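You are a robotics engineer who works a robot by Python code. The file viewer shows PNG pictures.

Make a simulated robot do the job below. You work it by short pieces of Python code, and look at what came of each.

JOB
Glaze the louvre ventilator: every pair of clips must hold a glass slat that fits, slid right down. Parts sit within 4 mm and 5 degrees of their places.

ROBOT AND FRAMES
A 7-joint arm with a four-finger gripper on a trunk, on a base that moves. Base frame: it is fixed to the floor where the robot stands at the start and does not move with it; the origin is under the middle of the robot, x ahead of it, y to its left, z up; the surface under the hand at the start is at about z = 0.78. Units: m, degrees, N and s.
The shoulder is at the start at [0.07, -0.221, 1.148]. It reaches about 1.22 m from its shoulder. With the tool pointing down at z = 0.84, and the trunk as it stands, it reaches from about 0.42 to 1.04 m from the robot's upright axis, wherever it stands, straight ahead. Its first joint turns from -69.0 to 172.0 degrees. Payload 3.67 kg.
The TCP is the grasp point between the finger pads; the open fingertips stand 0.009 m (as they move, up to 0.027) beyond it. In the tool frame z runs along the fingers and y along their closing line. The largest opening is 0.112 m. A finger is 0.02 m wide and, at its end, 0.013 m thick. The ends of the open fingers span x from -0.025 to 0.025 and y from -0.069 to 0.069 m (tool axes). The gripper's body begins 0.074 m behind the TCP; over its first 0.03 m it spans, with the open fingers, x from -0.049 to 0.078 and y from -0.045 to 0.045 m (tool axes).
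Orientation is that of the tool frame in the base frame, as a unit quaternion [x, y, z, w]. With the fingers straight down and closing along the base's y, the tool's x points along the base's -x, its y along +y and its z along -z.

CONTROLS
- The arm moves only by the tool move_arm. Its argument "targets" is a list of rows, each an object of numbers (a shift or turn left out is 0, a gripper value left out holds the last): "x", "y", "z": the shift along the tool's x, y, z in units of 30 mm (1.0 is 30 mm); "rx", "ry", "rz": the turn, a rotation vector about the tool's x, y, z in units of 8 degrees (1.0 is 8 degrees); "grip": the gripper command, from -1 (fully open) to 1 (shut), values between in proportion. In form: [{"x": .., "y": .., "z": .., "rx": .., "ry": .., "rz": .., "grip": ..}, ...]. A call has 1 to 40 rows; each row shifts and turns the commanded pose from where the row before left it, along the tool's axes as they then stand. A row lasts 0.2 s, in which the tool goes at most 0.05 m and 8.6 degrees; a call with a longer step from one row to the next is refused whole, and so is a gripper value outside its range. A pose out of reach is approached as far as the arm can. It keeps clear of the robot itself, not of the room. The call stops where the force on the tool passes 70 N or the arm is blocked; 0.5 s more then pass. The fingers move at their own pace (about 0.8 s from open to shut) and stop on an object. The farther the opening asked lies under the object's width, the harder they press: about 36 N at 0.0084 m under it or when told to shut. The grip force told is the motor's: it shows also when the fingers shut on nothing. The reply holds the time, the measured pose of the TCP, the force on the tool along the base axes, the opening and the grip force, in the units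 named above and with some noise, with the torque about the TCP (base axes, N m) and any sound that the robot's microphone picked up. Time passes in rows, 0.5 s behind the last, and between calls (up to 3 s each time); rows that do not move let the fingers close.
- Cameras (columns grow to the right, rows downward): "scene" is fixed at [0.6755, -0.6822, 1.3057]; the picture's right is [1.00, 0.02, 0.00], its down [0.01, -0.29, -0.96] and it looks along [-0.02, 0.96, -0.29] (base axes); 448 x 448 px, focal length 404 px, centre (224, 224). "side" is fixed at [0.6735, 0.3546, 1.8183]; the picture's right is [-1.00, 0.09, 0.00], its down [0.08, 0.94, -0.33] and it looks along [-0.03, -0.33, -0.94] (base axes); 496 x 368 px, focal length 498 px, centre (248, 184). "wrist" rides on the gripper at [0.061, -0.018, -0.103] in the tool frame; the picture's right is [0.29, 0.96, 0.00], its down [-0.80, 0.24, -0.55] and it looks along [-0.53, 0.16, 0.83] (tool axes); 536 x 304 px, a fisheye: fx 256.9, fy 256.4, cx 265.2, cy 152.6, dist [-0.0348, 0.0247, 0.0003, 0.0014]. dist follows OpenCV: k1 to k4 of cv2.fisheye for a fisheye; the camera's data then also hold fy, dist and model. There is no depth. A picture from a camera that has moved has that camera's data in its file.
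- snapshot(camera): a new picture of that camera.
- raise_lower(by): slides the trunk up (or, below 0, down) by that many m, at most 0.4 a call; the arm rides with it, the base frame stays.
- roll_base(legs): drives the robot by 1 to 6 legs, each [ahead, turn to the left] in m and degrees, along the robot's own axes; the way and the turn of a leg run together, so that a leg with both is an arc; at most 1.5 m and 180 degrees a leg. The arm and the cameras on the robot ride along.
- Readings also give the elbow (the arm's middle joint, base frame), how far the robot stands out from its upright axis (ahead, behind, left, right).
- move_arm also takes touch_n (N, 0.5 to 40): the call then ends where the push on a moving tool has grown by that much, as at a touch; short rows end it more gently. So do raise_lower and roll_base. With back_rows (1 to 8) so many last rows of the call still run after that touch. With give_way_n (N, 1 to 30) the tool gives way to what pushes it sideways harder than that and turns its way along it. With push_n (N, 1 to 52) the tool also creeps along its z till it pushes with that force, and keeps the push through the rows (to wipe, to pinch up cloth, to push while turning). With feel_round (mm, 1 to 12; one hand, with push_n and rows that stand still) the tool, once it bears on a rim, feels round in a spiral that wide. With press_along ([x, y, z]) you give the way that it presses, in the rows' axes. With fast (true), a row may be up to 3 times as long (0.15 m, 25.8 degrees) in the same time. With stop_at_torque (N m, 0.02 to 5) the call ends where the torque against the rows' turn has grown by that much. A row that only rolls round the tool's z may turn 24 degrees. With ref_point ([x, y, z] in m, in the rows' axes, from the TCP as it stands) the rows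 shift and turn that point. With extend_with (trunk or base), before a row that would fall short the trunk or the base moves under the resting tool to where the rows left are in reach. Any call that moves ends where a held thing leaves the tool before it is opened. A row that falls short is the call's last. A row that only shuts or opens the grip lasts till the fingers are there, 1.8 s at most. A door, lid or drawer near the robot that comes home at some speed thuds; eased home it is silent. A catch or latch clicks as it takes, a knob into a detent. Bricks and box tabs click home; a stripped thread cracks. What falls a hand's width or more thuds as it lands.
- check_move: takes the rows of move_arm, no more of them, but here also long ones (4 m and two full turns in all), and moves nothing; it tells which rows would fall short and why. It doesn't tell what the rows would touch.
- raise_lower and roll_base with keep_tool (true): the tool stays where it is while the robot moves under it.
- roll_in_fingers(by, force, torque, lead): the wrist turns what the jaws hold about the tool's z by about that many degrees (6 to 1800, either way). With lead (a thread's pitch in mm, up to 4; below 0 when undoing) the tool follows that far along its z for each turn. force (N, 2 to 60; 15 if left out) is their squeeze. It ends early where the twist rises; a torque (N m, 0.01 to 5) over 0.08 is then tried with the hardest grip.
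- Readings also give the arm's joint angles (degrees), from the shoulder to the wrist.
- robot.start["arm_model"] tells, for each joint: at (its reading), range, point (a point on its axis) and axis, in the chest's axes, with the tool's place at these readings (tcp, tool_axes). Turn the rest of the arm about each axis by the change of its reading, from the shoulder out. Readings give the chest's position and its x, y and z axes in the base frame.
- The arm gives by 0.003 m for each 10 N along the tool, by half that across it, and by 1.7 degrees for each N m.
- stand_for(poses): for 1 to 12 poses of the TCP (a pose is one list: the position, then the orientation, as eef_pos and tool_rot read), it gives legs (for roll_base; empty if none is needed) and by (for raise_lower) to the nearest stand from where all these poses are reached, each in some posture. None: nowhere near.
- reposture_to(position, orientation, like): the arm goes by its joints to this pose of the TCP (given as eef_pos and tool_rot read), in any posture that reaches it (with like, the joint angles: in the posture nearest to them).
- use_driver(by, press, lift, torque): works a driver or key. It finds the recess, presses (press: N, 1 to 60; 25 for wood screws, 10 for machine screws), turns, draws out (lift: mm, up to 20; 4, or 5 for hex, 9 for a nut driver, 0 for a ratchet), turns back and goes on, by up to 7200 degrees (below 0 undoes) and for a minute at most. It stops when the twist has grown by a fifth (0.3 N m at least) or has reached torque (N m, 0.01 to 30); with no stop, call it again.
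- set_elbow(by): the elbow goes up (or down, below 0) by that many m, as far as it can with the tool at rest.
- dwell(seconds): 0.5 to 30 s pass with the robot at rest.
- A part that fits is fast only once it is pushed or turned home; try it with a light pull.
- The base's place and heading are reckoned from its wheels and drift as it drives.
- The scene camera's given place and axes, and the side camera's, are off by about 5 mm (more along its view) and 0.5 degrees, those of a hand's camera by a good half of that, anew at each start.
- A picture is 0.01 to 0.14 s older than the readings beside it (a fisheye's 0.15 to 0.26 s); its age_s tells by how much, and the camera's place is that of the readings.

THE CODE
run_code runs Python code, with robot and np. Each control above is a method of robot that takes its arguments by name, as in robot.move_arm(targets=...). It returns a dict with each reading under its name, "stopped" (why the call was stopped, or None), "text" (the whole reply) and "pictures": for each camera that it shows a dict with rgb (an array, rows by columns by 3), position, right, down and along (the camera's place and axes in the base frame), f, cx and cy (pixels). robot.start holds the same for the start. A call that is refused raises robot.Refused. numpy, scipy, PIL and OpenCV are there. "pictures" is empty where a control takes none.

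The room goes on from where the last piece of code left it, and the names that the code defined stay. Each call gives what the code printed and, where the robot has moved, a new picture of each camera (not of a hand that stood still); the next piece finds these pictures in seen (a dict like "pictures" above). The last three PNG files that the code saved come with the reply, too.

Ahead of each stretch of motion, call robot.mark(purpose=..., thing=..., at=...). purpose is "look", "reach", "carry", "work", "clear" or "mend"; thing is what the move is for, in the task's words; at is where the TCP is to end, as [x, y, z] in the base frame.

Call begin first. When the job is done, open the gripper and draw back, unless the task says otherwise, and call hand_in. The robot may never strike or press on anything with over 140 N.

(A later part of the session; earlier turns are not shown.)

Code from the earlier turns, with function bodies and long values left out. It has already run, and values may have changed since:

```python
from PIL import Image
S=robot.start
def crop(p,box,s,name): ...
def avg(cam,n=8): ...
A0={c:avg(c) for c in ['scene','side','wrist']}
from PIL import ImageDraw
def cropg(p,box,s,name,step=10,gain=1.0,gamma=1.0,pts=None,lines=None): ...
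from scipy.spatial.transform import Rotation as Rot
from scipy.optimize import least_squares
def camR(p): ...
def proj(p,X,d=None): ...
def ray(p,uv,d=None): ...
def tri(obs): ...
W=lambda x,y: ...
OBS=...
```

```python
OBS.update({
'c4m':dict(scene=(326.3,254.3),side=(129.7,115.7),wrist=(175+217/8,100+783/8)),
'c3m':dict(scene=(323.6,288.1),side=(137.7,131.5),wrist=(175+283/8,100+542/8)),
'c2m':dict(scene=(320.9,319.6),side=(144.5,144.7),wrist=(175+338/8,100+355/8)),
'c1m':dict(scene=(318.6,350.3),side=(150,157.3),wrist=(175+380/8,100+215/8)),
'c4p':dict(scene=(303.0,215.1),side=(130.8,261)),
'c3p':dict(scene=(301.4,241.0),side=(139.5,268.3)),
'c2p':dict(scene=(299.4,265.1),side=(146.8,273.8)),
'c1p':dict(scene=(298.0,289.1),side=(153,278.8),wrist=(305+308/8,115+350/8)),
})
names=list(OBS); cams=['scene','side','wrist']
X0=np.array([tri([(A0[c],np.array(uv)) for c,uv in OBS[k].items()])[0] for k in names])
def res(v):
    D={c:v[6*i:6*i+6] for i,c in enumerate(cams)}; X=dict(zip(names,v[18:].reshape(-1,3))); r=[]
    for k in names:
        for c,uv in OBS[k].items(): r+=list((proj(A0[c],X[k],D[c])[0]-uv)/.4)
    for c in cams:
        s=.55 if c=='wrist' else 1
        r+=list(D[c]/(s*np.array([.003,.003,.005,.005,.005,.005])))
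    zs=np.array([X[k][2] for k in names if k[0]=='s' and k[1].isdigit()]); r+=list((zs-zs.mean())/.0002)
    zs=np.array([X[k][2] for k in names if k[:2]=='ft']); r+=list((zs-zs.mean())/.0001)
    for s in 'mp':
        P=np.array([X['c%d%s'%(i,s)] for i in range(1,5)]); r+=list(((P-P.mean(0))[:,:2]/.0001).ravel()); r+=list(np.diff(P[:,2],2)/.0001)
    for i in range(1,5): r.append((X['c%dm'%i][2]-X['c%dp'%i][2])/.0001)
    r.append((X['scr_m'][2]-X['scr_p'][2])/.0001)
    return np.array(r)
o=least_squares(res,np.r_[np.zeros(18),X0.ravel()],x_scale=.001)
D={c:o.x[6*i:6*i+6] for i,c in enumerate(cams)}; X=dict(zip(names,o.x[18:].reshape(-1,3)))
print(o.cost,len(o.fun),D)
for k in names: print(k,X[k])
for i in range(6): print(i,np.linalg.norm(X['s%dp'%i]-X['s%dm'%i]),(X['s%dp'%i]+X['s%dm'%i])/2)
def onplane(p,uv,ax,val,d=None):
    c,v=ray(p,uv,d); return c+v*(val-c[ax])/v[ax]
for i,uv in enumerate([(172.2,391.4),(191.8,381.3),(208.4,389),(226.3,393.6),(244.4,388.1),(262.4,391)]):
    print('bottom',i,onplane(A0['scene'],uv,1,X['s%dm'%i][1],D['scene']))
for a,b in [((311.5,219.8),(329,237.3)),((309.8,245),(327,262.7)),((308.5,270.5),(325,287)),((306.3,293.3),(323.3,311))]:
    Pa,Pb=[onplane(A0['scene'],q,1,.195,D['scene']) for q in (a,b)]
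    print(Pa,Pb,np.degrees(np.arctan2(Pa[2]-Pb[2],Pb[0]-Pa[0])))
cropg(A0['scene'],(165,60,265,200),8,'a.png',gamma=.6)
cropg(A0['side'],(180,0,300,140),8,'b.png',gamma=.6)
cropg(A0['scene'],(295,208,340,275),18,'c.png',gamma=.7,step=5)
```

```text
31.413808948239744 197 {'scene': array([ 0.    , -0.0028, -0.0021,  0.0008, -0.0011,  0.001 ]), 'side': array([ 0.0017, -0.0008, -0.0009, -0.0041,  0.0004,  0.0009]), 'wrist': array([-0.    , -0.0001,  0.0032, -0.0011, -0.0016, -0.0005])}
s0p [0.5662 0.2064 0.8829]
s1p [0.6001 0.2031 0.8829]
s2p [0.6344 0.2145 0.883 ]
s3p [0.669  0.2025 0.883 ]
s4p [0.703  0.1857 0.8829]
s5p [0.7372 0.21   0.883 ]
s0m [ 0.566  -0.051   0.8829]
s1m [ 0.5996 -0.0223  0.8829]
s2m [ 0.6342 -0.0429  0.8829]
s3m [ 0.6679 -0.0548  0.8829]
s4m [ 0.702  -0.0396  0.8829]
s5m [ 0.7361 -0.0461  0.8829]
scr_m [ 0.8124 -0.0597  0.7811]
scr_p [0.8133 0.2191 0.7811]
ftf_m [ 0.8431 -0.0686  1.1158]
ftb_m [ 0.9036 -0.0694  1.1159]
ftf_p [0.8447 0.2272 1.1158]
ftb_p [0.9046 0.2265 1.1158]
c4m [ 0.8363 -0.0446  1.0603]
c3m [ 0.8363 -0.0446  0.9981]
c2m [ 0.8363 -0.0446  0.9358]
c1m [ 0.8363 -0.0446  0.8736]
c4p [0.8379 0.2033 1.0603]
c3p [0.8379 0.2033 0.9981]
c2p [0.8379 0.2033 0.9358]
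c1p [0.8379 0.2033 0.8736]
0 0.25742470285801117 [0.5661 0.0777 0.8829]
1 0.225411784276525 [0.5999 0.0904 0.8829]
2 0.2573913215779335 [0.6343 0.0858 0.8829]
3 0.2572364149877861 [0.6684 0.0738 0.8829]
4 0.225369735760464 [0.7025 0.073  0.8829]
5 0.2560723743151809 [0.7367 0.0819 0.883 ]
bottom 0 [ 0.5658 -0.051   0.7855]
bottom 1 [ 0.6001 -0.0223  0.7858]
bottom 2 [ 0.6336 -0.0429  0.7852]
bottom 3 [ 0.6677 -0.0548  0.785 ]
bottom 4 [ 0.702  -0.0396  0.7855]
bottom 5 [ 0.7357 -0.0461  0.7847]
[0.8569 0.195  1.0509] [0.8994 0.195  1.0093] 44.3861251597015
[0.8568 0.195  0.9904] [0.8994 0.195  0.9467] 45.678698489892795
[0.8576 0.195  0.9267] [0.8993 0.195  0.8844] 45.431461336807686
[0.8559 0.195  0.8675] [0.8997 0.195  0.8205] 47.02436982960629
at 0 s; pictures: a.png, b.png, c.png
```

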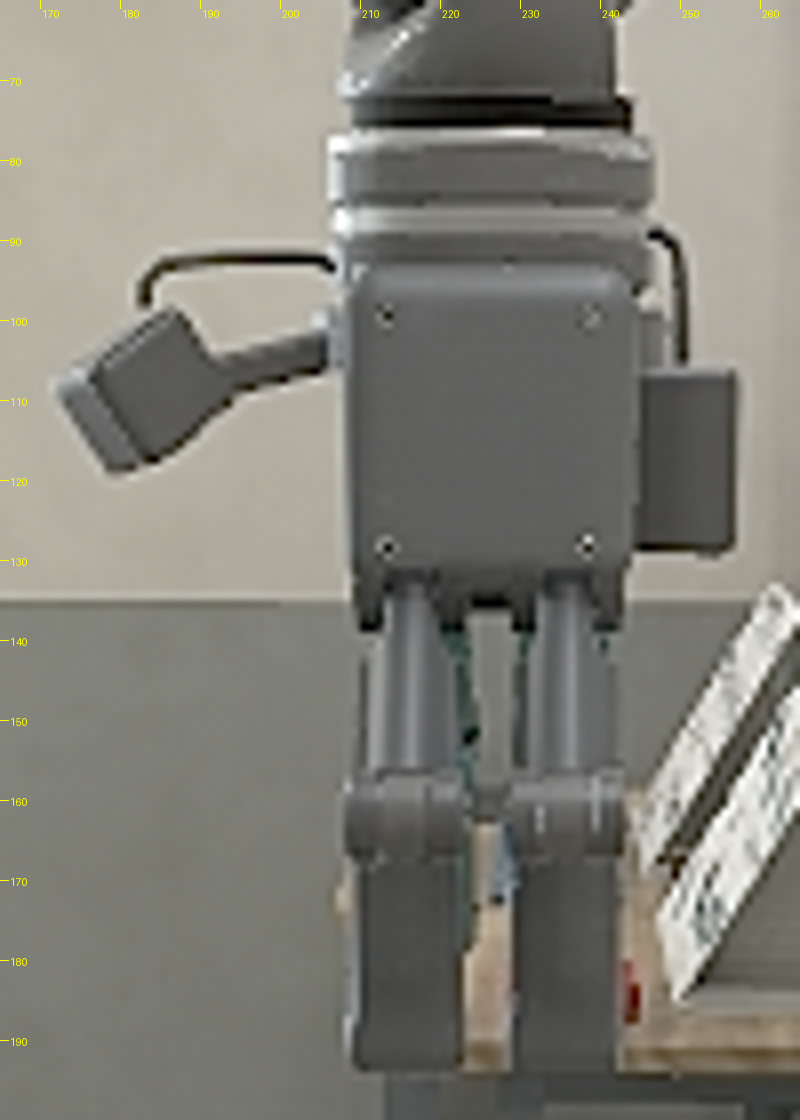

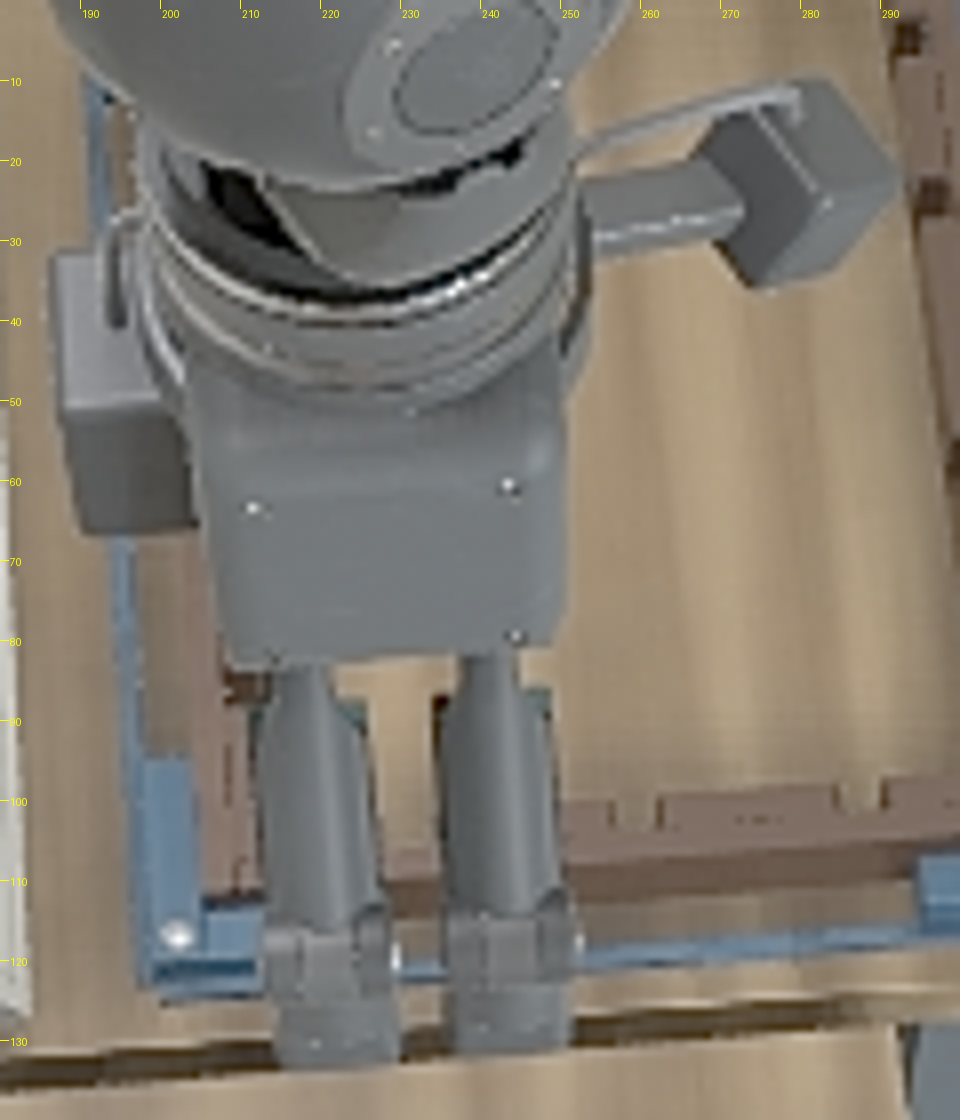

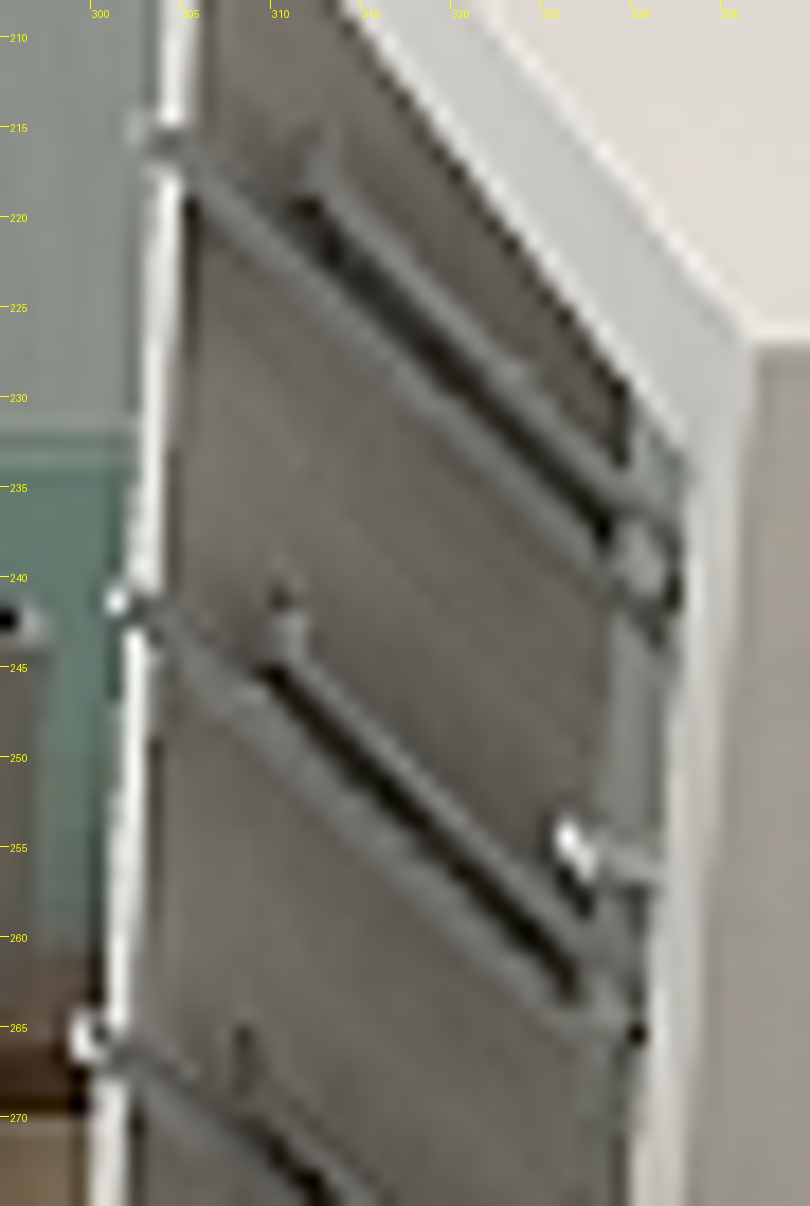

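```python
for uv in [(68+262/12,78+246/12),(68+415/12,78+234/12),(68+153/9,245+148/9),(68+263/9,245+139/9),(68+370/9,245+130/9)]:
    print(onplane(A0['side'],uv,2,1.1158,D['side']))
YAW=np.radians(-0.33)
def Rtool(tilt,yaw=YAW):
    t=np.radians(tilt); z=np.array([np.sin(t),0,-np.cos(t)]); x=np.array([0,-1.,0]); y=np.cross(z,x)
    return Rot.from_euler('z',yaw)*Rot.from_matrix(np.array([x,y,z]).T)
def pose(r): return np.array(r['eef_pos']),Rot.from_quat(r['tool_rot'])
def mkrows(p0,R0,poses,grips=None):
    rows=[];p,R=np.array(p0),R0
    for i,(q,Q) in enumerate(poses):
        d=R.inv().apply(np.array(q)-p)/.03; w=np.degrees((R.inv()*Q).as_rotvec())/8
        row=dict(zip(['x','y','z','rx','ry','rz'],map(float,np.r_[d,w])))
        if grips is not None and grips[i] is not None: row['grip']=float(grips[i])
        rows.append(row); p,R=np.array(q),Q
    return rows
def slerp(R0,R1,t): return R0*Rot.from_rotvec((R0.inv()*R1).as_rotvec()*t)
def bez(P,t):
    P=[np.array(p,float) for p in P]
    while len(P)>1: P=[a*(1-t)+b*t for a,b in zip(P[:-1],P[1:])]
    return P[0]
sm=lambda t:(lambda u:u*u*(3-2*u))(min(max(t,0),1))
G=lambda w:1-2*w/.112
p0,R0=pose(S)
hov=np.array([.7367,.0819,.935])
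n=18
poses=[(bez([p0,[.725,.07,1.10],hov+[0,0,.09],hov],sm((i+1)/n)),slerp(R0,Rtool(0,np.radians(-.2)),sm((i+1)/n))) for i in range(n)]
grips=[-1+(G(.018)+1)*min(1,(i+1)/12) for i in range(n)]
rows1=mkrows(p0,R0,poses,grips)
print(robot.check_move(targets=rows1)['text'])
for z in [.883,1.07]:
    e=np.array([.838,.079,z]); u=np.array([1,0,-1])/2**.5
    print(robot.check_move(targets=mkrows(p0,R0,[(hov,Rtool(0)),(hov-[0,0,.05],Rtool(0)),(hov+[0,0,.06],Rtool(0)),(e-.115*u,Rtool(45)),(e,Rtool(45)),(e-.1*u,Rtool(45)),([.566,.078,.95],Rtool(0)),([.566,.078,.883],Rtool(0))]))['text'])
```

```text
[ 0.8876 -0.0512  1.1158]
[ 0.8675 -0.0512  1.1158]
[0.8908 0.209  1.1158]
[0.8735 0.2091 1.1158]
[0.8567 0.2092 1.1158]
every row is in reach
every row is in reach
every row is in reach
at 0 s; pictures: scene, wrist, side
```

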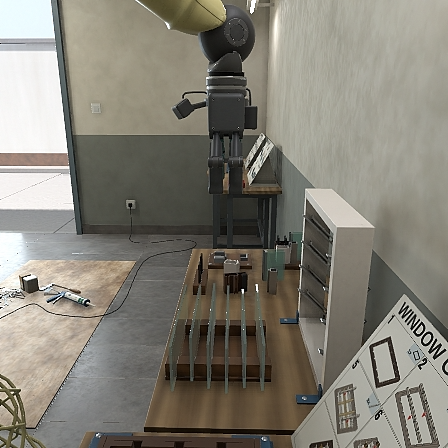

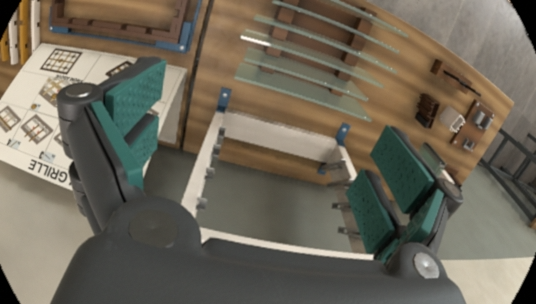

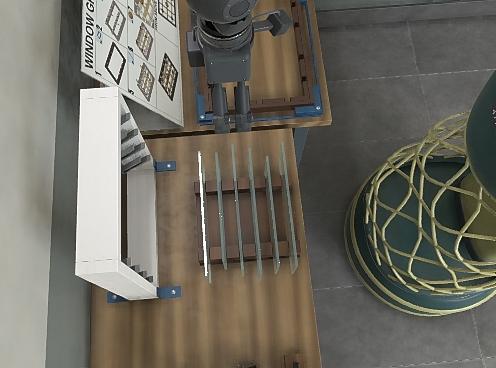

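```python
robot.mark(purpose='reach',thing='glass slat nearest the frame',at=[.7367,.0819,.885])
r=robot.move_arm(targets=rows1); print(r['text'])
LOG=[]
def look(r,tag,n=5):
    A={c:avg(c,n) for c in ['scene','side','wrist']}; A['r']={k:v for k,v in r.items() if k!='pictures'}; A['tag']=tag; LOG.append(A); return A
A1=look(r,'hover5')
cropg(A1['scene'],(225,210,305,330),10,'a.png',gamma=.7)
cropg(A1['wrist'],(0,0,536,304),3,'b.png',step=20,gamma=.8)
cropg(A1['side'],(140,120,280,290),6,'c.png')
```

```text
time: 4.1
eef_pos: [0.7368, 0.084, 0.9351]
tool_rot: [-0.705, 0.709, 0.001, -0.001]
ft_force: [-0.3, 0.1, -0.5]
ft_torque: [0.0, 0.04, 0.01]
grip_width: 0.0179
grasp_force: 0.1
joint angles: [130.9, -2.0, 33.7, 94.3, -33.3, -46.6, -40.3]
elbow: [0.4846, -0.1823, 1.4614]
joints allow a turn about the tool's z of: [90.0, -150.0]
trunk travel left (down, up): [-0.596, 0.244]
robot x, y, heading: [-0.0009, 0.0021, 0.1]
stands out: [0.807, 0.28, 0.3, 0.3]
chest position: [0.0006, 0.0001, 1.1477]
chest axes: [[1.0, 0.0, -0.0002], [0.0, 1.0, 0.0001], [0.0002, -0.0001, 1.0]]
at 4 s; pictures: scene, wrist, side, a.png, b.png, c.png
```

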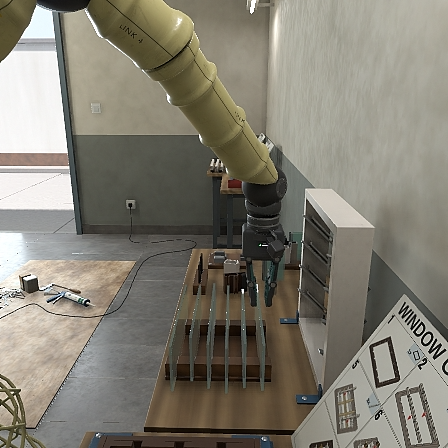

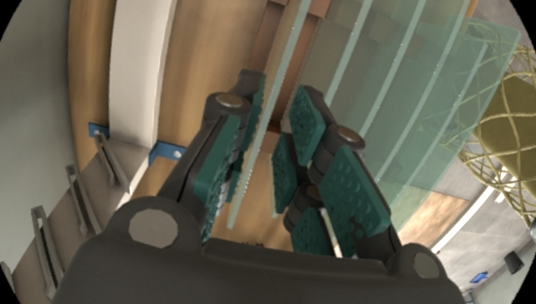

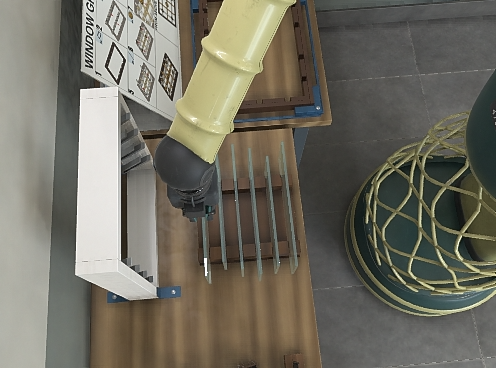

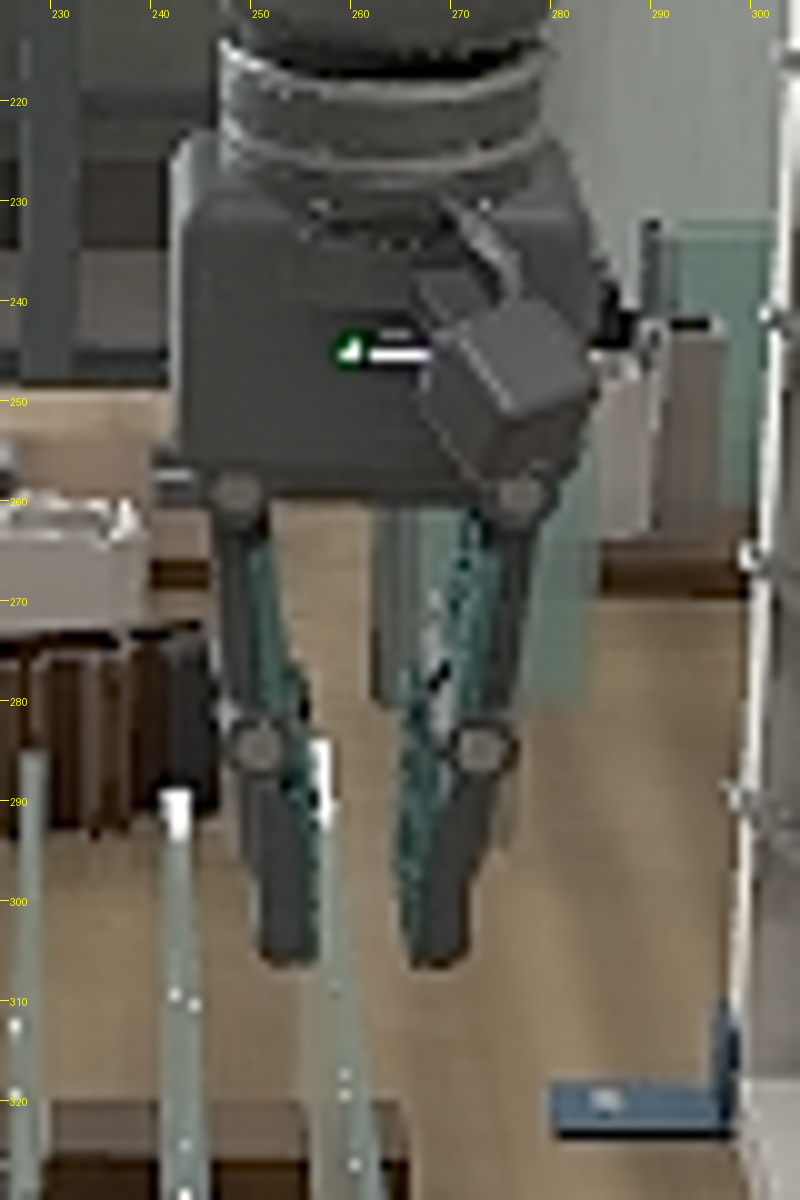

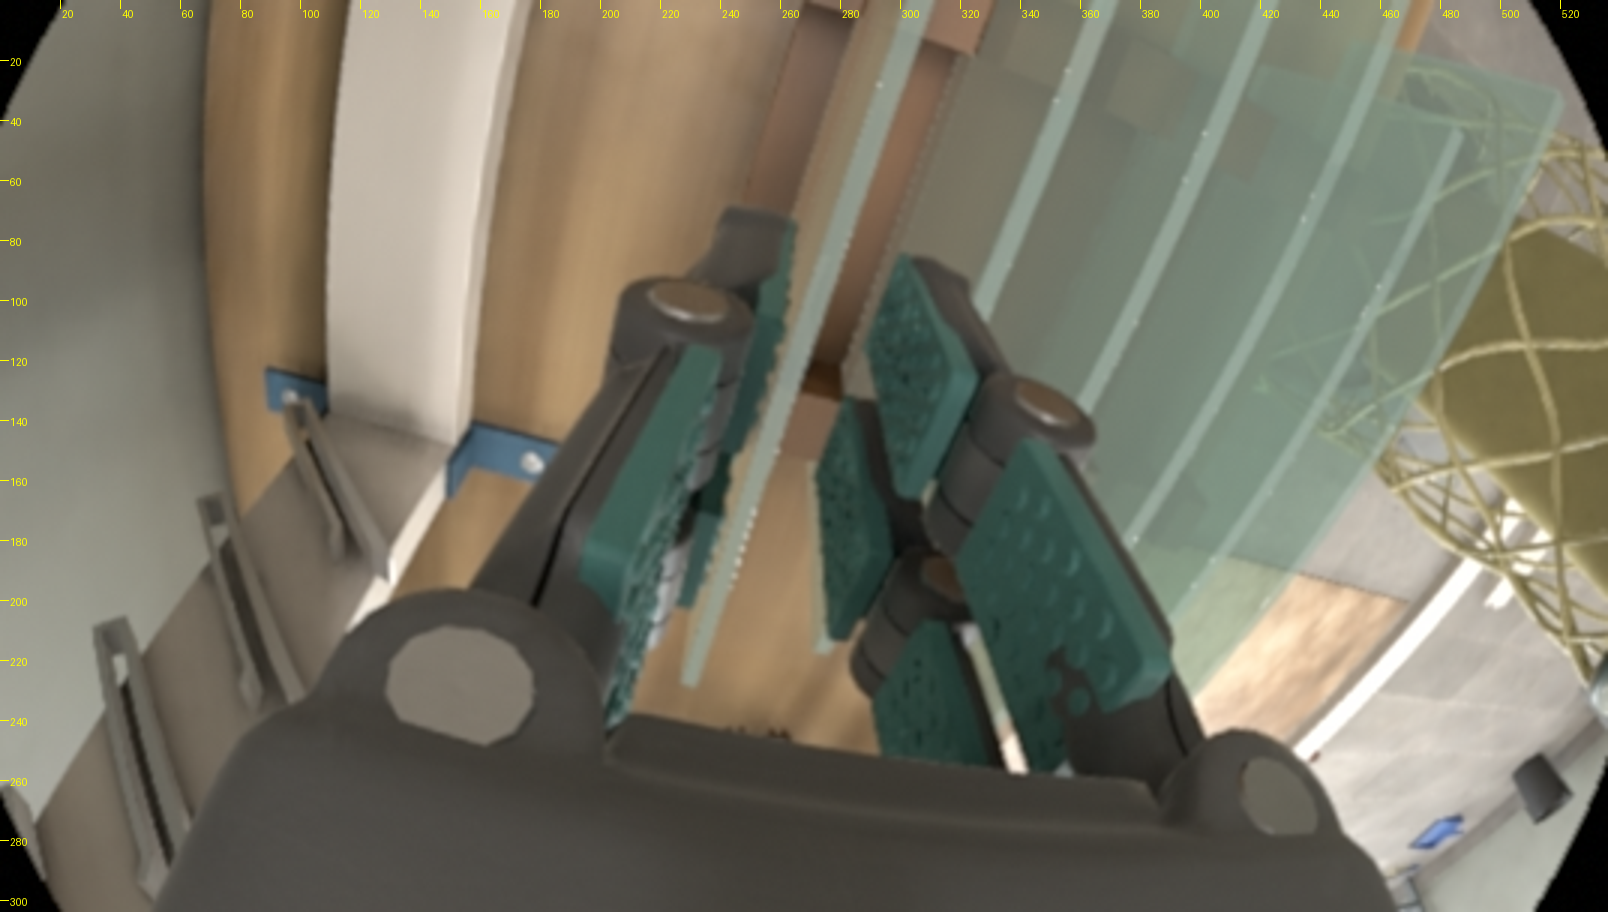

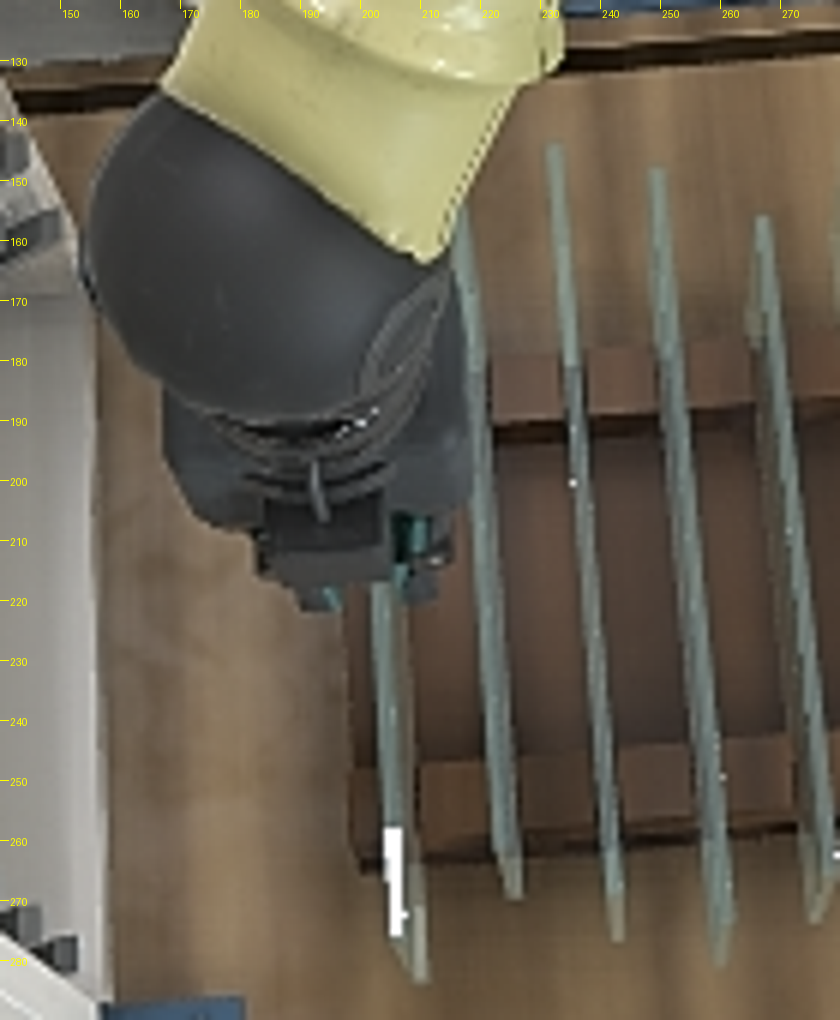

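```python
for i in range(4):
    p=robot.snapshot(camera='wrist')['pictures']['wrist']; print(p['position'],p['along'],p['right'])
print(A0['wrist']['position'],S['pictures']['wrist']['position'])
AM=S['arm_model']
def fk(q,r=None):
    T=np.array(AM['tcp']); R=np.array(AM['tool_axes']).T
    for j in range(6,-1,-1):
        Q=Rot.from_rotvec(np.array(AM['axis'][j])/np.linalg.norm(AM['axis'][j])*np.radians(q[j]-AM['at'][j])).as_matrix(); c=np.array(AM['point'][j])
        T=c+Q@(T-c); R=Q@R
    if r is not None:
        C=np.array(r['chest axes']).T; T=np.array(r['chest position'])+C@T; R=C@R
    return T,Rot.from_matrix(R)
print(fk(r['joint angles'],r)[0],fk(S['joint angles'],S)[0],r['joint angles'],r['tool_rot'])
pts=proj(A1['wrist'],np.array([X[k] for k in names]),D['wrist'])
cropg(A1['wrist'],(20,110,200,304),6,'a.png',gamma=.8,pts=pts)
cropg(A1['wrist'],(200,180,350,270),7,'b.png',gamma=.8,pts=pts)
cropg(A1['wrist'],(440,0,536,80),8,'c.png',gamma=.8,pts=pts)
for nm,uv in dict(tipLo=(262,966),tipLi=(315,966),tipRi=(412,966),tipRo=(467,966),kL=(259,746),kR=(483,748),kRo=(517,748),bL=(238,492),bR=(522,495)).items():
    print(nm,onplane(A1['scene'],(225+uv[0]/10,210+uv[1]/10),1,.083-.025,D['scene'])-np.array(r['eef_pos']))
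```

```text
[0.7563 0.0212 1.0376] [-0.1566  0.5319 -0.8321] [-0.9603 -0.279   0.0025]
[0.7563 0.0212 1.0376] [-0.1566  0.5319 -0.8321] [-0.9603 -0.279   0.0025]
[0.7563 0.0212 1.0376] [-0.1566  0.5319 -0.8321] [-0.9603 -0.279   0.0025]
[0.7563 0.0212 1.0376] [-0.1566  0.5319 -0.8321] [-0.9603 -0.279   0.0025]
[ 0.6046 -0.0323  1.2873] [ 0.6046 -0.0323  1.2873]
[0.7374 0.0841 0.9346] [ 0.6663 -0.0127  1.1835] [130.9, -2.0, 33.7, 94.3, -33.3, -46.6, -40.3] [-0.705, 0.709, 0.001, -0.001]
tipLo [-0.0196 -0.026  -0.0296]
tipLi [-0.0088 -0.026  -0.0295]
tipRi [ 0.011  -0.026  -0.0294]
tipRo [ 0.0223 -0.026  -0.0293]
kL [-0.0211 -0.026   0.0197]
kR [ 0.0238 -0.026   0.0196]
kRo [ 0.0307 -0.026   0.0197]
bL [-0.0263 -0.026   0.0746]
bR [ 0.0296 -0.026   0.0743]
at 4 s; pictures: a.png, b.png, c.png
```

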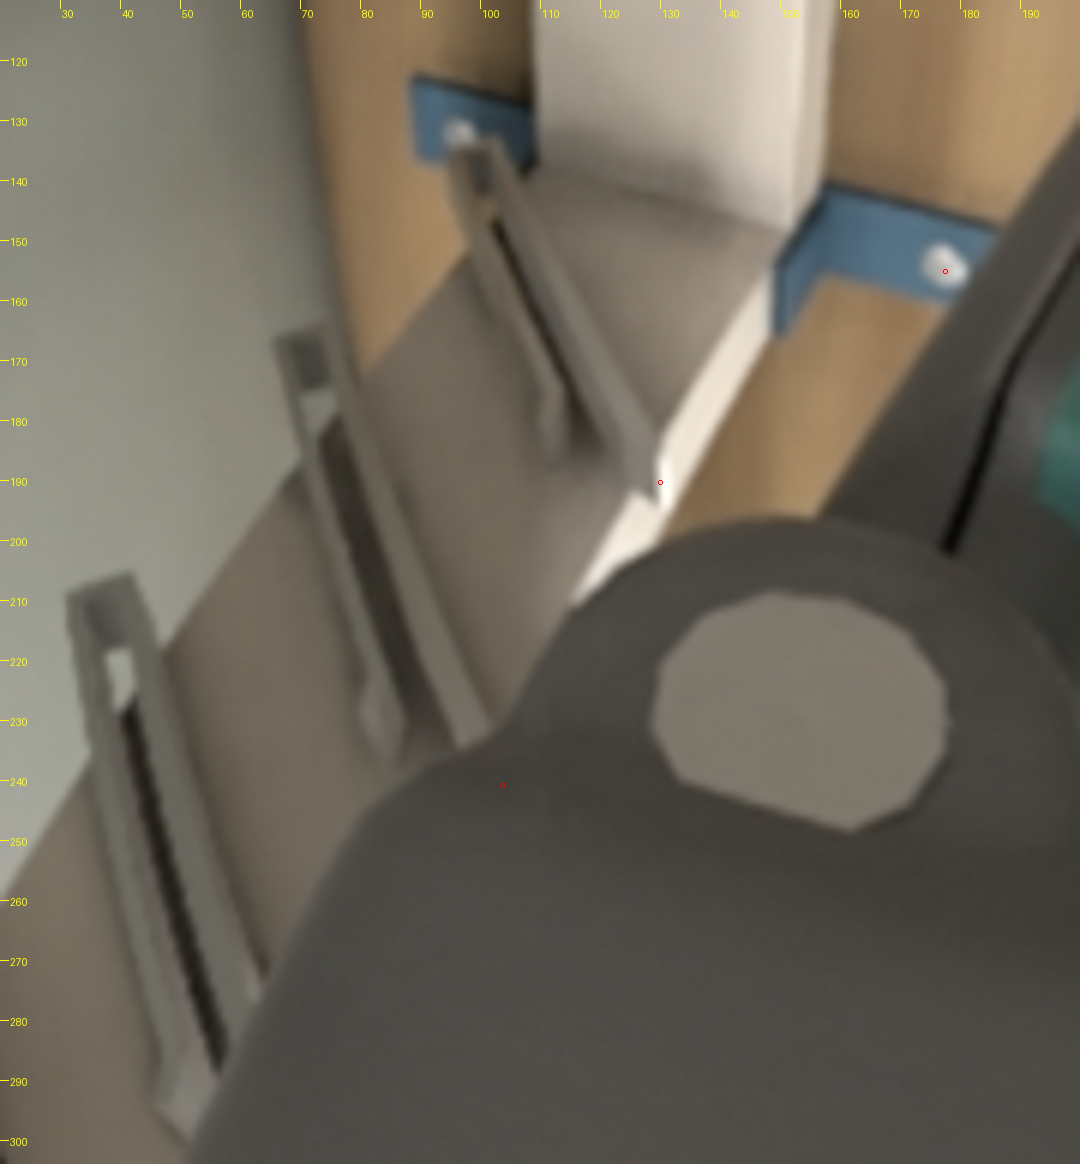

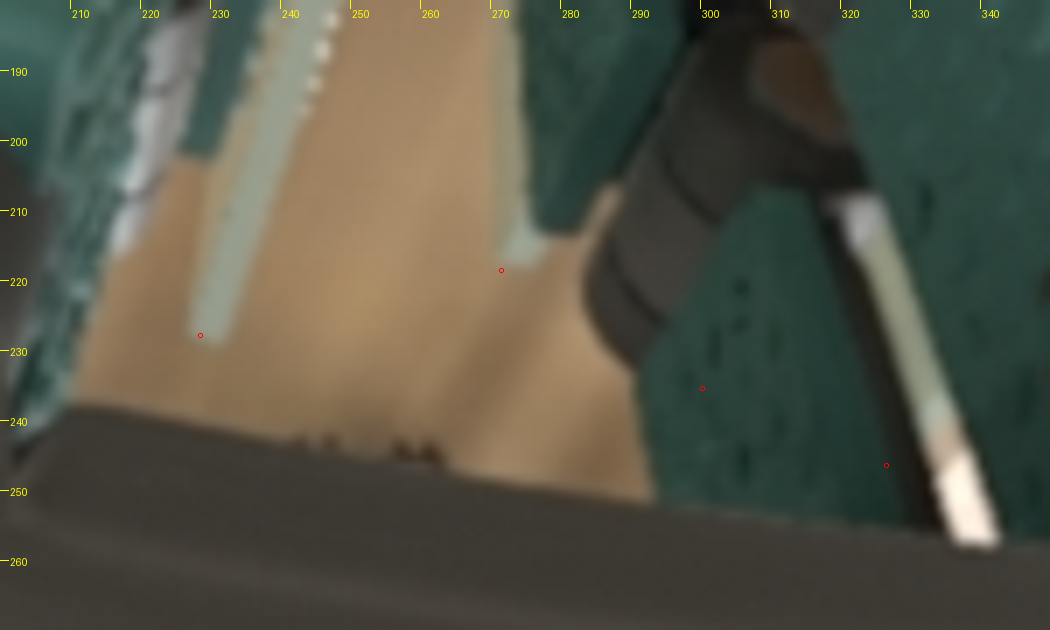

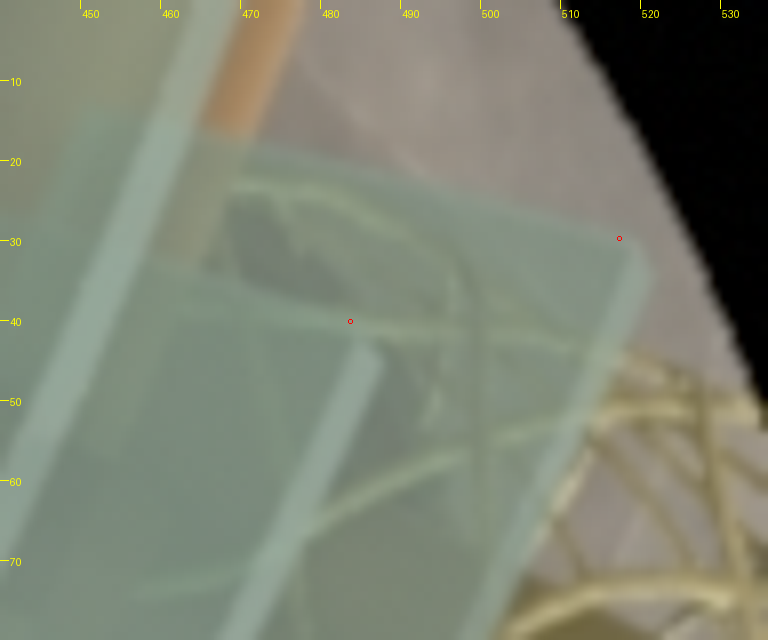

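```python
P0=dict(xf=.8439,yf=.079,yaw=YAW,zt=1.1158,hw=.148,dep=.060,zc=.8775,pitch=.0622,hi=.130,yl=.118,se=.096,hn=.007,st=-.002,nt=-.0077,
        zs=.883,hs=.098,L=.257,Ls=.2254,syaw=-.003,sx=-.031,sy=.1394,sz=.781,tipz=.027)
for i in range(6):
    m=(X['s%dp'%i]+X['s%dm'%i])/2; P0['x%d'%i]=m[0]; P0['y%d'%i]=m[1]
keys=list(P0)
def F(P,x,y,z):
    c,s=np.cos(P['yaw']),np.sin(P['yaw']); return np.array([P['xf']+c*x-s*y,P['yf']+s*x+c*y,z])
q2=2**-.5
def C(P,k,s,n,y): # clip k=0..3; s along slot from where its centre line crosses the frame's front; n up-normal
    return F(P,(s+n)*q2,y,P['zc']+k*P['pitch']+(-s+n)*q2)
def SL(P,i,sg,dz=0):
    L=(P['Ls'] if i in(1,4) else P['L'])/2*sg; return np.array([P['x%d'%i]-L*P['syaw'],P['y%d'%i]+L,P['zs']-dz])
sg={'m':-1,'p':1}
MO=[] # (picture, cam, fn, uv, sigma)
for k,o in OBS.items():
    g=sg[k[-1]]
    if k[:3]=='scr': fn=lambda P,g=g:F(P,P['sx'],g*P['sy'],P['sz'])
    elif k[0]=='s': fn=lambda P,g=g,i=int(k[1]):SL(P,i,g)
    elif k[0]=='c': fn=lambda P,g=g,i=int(k[1])-1:C(P,i,P['st'],P['nt'],g*(P['hi']+P['yl'])/2)
    else: fn=lambda P,g=g,b=(k[2]=='b'):F(P,P['dep']*b,g*P['hw'],P['zt'])
    for c,uv in o.items(): MO.append((A0[c],c,fn,uv,.45))
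for i,uv in enumerate([(172.2,391.4),(191.8,381.3),(208.4,389),(226.3,393.6),(244.4,388.1),(262.4,391)]): MO.append((A0['scene'],'scene',lambda P,i=i:SL(P,i,-1,P['hs']),uv,.45))
for i,uv in enumerate([(292.4,273.9),(275.8,273.9),(260,280.9),(242.9,276.9),(225.8,269.9),(210.1,283.4)]): MO.append((A0['side'],'side',lambda P,i=i:SL(P,i,1,P['hs']),uv,.45))
w1=A1['wrist']; U=lambda x,y:(20+x/6,110+y/6)
MO+=[(w1,'wrist',lambda P:SL(P,5,1),(200+208/7,180+346/7),.5),(w1,'wrist',lambda P:SL(P,4,1),(200+517/7,180+267/7),.7),
 (w1,'wrist',lambda P:SL(P,0,-1),(440+645/8,256/8),.8),(w1,'wrist',lambda P:SL(P,1,-1),(440+371/8,348/8),.8),
 (w1,'wrist',lambda P:F(P,P['sx'],P['sy'],P['sz']),U(944,265),.5),
 (w1,'wrist',lambda P:C(P,0,P['st'],P['nt'],(P['hi']+P['yl'])/2),U(662,482),.7)]
for k,a,b in [(2,(67,595),(132,571)),(1,(274,340),(323,323)),(0,(448,150),(497,136))]:
    MO+=[(w1,'wrist',lambda P,k=k:C(P,k,P['se'],P['hn'],P['yl']),U(*a),.7),(w1,'wrist',lambda P,k=k:C(P,k,P['se'],-P['hn'],P['yl']),U(*b),.7)]
def TP(r,v): p,R=pose(r); return p+R.apply(v)
MO+=[(A0['scene'],'scene',lambda P:TP(S,[0,-.067,.009]),(225.4,193.6),.7),(A0['side'],'side',lambda P:TP(S,[0,.069,.008]),(232.9,132.5),.8),
     (A1['scene'],'scene',lambda P:TP(A1['r'],[.024,0,.027]),(261.4,306.6),.5)]
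# line observations (picture, cam, fnA, fnB, uv, sigma)
LO=[]
for uv,g in [((68+262/12,78+246/12),-1),((68+415/12,78+234/12),-1),((68+153/9,245+148/9),1),((68+263/9,245+139/9),1),((68+370/9,245+130/9),1)]:
    LO.append((A0['side'],'side',lambda P,g=g:F(P,0,g*P['hi'],P['zt']),lambda P,g=g:F(P,.06,g*P['hi'],P['zt']),uv,.3))
for uv in [U(750,300),U(690,395),U(600,555)]: LO.append((w1,'wrist',lambda P:F(P,0,P['hi'],.8),lambda P:F(P,0,P['hi'],.9),uv,.7))
for uv in [U(450,278),U(380,362),U(260,522),U(190,617),U(50,822)]: LO.append((w1,'wrist',lambda P:F(P,P['dep'],P['hi'],.8),lambda P:F(P,P['dep'],P['hi'],.9),uv,.7))
def unpack(v): return dict(zip(keys,v[18:])),{c:v[6*i:6*i+6] for i,c in enumerate(cams)}
def res2(v):
    P,D=unpack(v); r=[]
    for p,c,fn,uv,s in MO: r+=list((proj(p,fn(P),D[c])[0]-uv)/s)
    for p,c,fa,fb,uv,s in LO:
        o,d=ray(p,uv,D[c]); n=np.cross(fa(P)-o,fb(P)-o); r.append(n@d/np.linalg.norm(n)*p['f']/s)
    for c in cams: r+=list(D[c]/((.55 if c=='wrist' else 1)*np.array([.003,.003,.005,.005,.005,.005])))
    r+=[(P[k]-P0[k])/.02 for k in keys]
    return np.array(r)
o=least_squares(res2,np.r_[np.zeros(18),[P0[k] for k in keys]],x_scale=.001)
P,D=unpack(o.x); sd=np.sqrt(np.diag(np.linalg.inv(o.jac.T@o.jac)))[18:]
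print(o.cost,len(o.fun),D); print({k:(round(P[k],4),round(s,4)) for k,s in zip(keys,sd)})
print(o.fun[2*len(MO)-30:2*len(MO)+len(LO)].round(1))
def seg(p,c,a,b,col='red'): return (proj(p,np.linspace(a,b,12),D[c]),col)
def cliplines(p,c,g=1,h=.004):
    L=[]
    for k in range(4):
        L+=[seg(p,c,C(P,k,.005,-h,g*P['yl']),C(P,k,P['se'],-h,g*P['yl'])),seg(p,c,C(P,k,.02,h,g*P['yl']),C(P,k,P['se'],h,g*P['yl']),'cyan')]
    return L
cropg(w1,(20,110,200,304),6,'a.png',gamma=.8,lines=cliplines(w1,'wrist'))
cropg(A0['scene'],(290,205,345,320),10,'b.png',gamma=.7,lines=cliplines(A0['scene'],'scene'))
```

```text
47.95529824717691 258 {'scene': array([-0.0007, -0.005 , -0.0001,  0.0005, -0.0007,  0.0008]), 'side': array([ 0.0022, -0.0017,  0.0005, -0.0035,  0.0001,  0.0015]), 'wrist': array([-0.0001, -0.0004,  0.0019, -0.0031, -0.002 , -0.002 ])}
{'xf': (np.float64(0.8428), np.float64(0.0006)), 'yf': (np.float64(0.0785), np.float64(0.0005)), 'yaw': (np.float64(-0.0055), np.float64(0.0022)), 'zt': (np.float64(1.118), np.float64(0.0008)), 'hw': (np.float64(0.1474), np.float64(0.0005)), 'dep': (np.float64(0.0595), np.float64(0.0004)), 'zc': (np.float64(0.8794), np.float64(0.0012)), 'pitch': (np.float64(0.062), np.float64(0.0002)), 'hi': (np.float64(0.1297), np.float64(0.0004)), 'yl': (np.float64(0.1171), np.float64(0.0005)), 'se': (np.float64(0.0954), np.float64(0.0011)), 'hn': (np.float64(0.0053), np.float64(0.0003)), 'st': (np.float64(-0.0028), np.float64(0.0007)), 'nt': (np.float64(-0.0068), np.float64(0.0005)), 'zs': (np.float64(0.886), np.float64(0.0009)), 'hs': (np.float64(0.0973), np.float64(0.0006)), 'L': (np.float64(0.2556), np.float64(0.0007)), 'Ls': (np.float64(0.2233), np.float64(0.0007)), 'syaw': (np.float64(-0.0033), np.float64(0.0022)), 'sx': (np.float64(-0.0306),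 np.float64(0.0005)), 'sy': (np.float64(0.1384), np.float64(0.0005)), 'sz': (np.float64(0.7842), np.float64(0.0012)), 'tipz': (np.float64(0.027), np.float64(0.02)), 'x0': (np.float64(0.5659), np.float64(0.0006)), 'y0': (np.float64(0.0766), np.float64(0.0005)), 'x1': (np.float64(0.5996), np.float64(0.0005)), 'y1': (np.float64(0.0897), np.float64(0.0005)), 'x2': (np.float64(0.634), np.float64(0.0005)), 'y2': (np.float64(0.0846), np.float64(0.0005)), 'x3': (np.float64(0.6679), np.float64(0.0005)), 'y3': (np.float64(0.0728), np.float64(0.0005)), 'x4': (np.float64(0.7018), np.float64(0.0004)), 'y4': (np.float64(0.0718), np.float64(0.0005)), 'x5': (np.float64(0.7359), np.float64(0.0004)), 'y5': (np.float64(0.081), np.float64(0.0005))}
[ 0.3 -0.6 -0.6  1.5 -0.8 -0.4 -0.4 -1.2  0.8  1.5  0.7  1.3 -0.2 -0.4 -0.9  0.6  0.  -0.6  1.6 -0.1 -0.2 -0.1 -0.3  0.6  0.1  0.   0.4  1.1 -0.9 -0.9 -0.2
 -0.   0.1  0.1  0.2  0.1  0.6  0.4 -0.7 -0.5 -0.9 -0.6  0.1]
at 4 s; pictures: a.png, b.png
```

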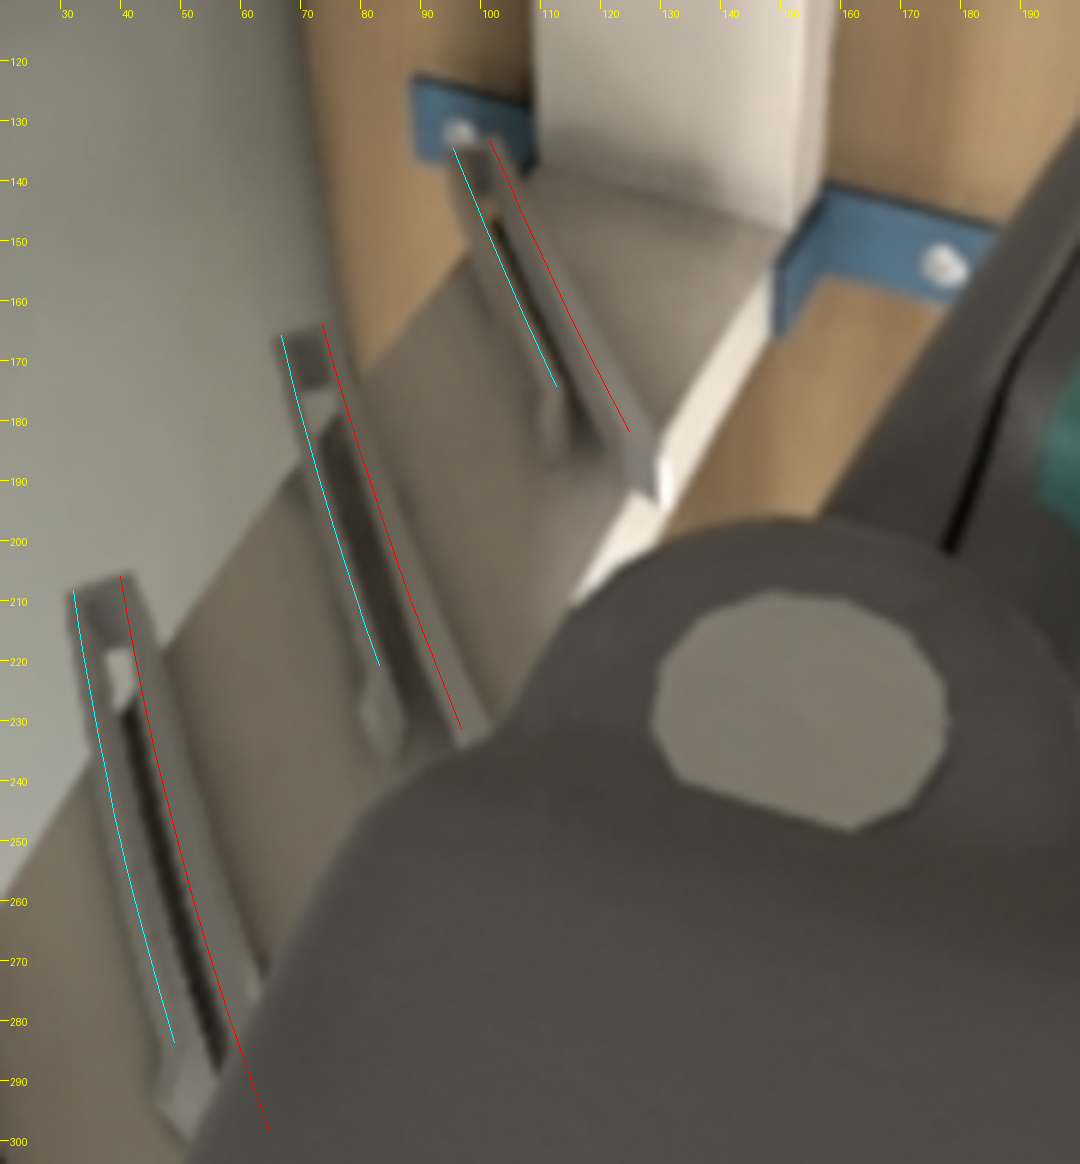

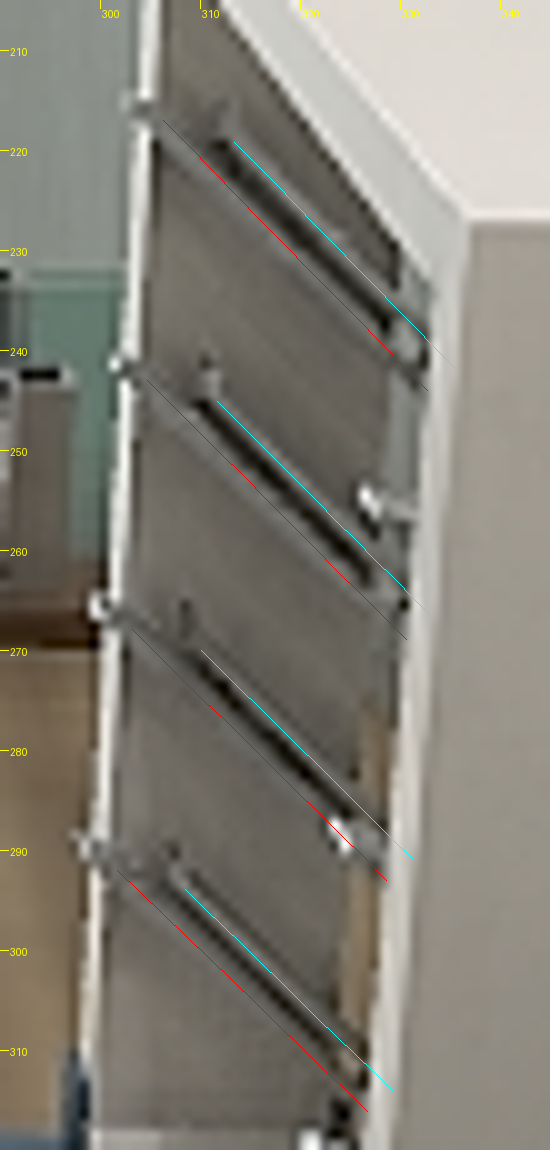

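```python
from scipy.ndimage import map_coordinates
def unwarp(p,c,fn,ar,br,res=.0002):
    a=np.arange(ar[0],ar[1],res); b=np.arange(br[0],br[1],res*np.sign(br[1]-br[0]))
    AA,BB=np.meshgrid(a,b); o=fn(0,0); XX=o+AA.reshape(-1,1)*(fn(1,0)-o)+BB.reshape(-1,1)*(fn(0,1)-o)
    uv=proj(p,XX,D[c])-.5; src=p['rgbf'] if 'rgbf' in p else p['rgb'].astype(float)
    return np.stack([map_coordinates(src[...,i],[uv[:,1],uv[:,0]],order=3) for i in range(3)],-1).reshape(len(b),len(a),3)
def sheet(ims,name,ar,br,res,lo=40,hi=170,hl=(),vl=(),axis=0):
    out=[]
    for im in ims:
        I=Image.fromarray(np.clip((im-lo)/(hi-lo)*255,0,255).astype(np.uint8)); d=ImageDraw.Draw(I)
        for a in np.arange(np.ceil(ar[0]*100),ar[1]*100): x=(a/100-ar[0])/res; d.line([(x,0),(x,6)],fill='yellow'); d.text((x+2,5),'%d'%(a*10),fill='yellow')
        for b in np.arange(np.ceil(min(br)*100),max(br)*100): y=abs(b/100-br[0])/res; d.line([(0,y),(6,y)],fill='yellow'); d.text((8,y-4),'%d'%(b*10),fill='yellow')
        for h in hl:
            y=abs(h-br[0])/res
            for x in range(0,I.width,16): d.line([(x,y),(x+3,y)],fill='red')
        for h in vl:
            x=abs(h-ar[0])/res
            for y in range(0,I.height,16): d.line([(x,y),(x,y+3)],fill='red')
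        out.append(np.array(I))
    Image.fromarray(np.concatenate(out,axis)).save(name)
ar,br=(-.015,.11),(.018,-.018)
sheet([unwarp(w1,'wrist',lambda s,n:C(P,k,s,n,P['yl']),ar,br,.00012) for k in (2,1,0)],'a.png',ar,br,.00012,hl=(.0055,-.0055))
sheet([unwarp(A0['scene'],'scene',lambda s,n:C(P,k,s,n,P['yl']),ar,br,.00015) for k in (3,2,1,0)],'b.png',ar,br,.00015,lo=0,hi=130,hl=(.0055,-.0055))
ar,br=(.69,.75),(.0,.1)
sheet([unwarp(w1,'wrist',lambda x,y:np.array([x,y,P['zs']]),ar,br,.0001)],'c.png',ar,br,.0001,vl=(P['x5']-.003,P['x5']+.003),hi=220)
```

```text
at 4 s; pictures: a.png, b.png, c.png
```

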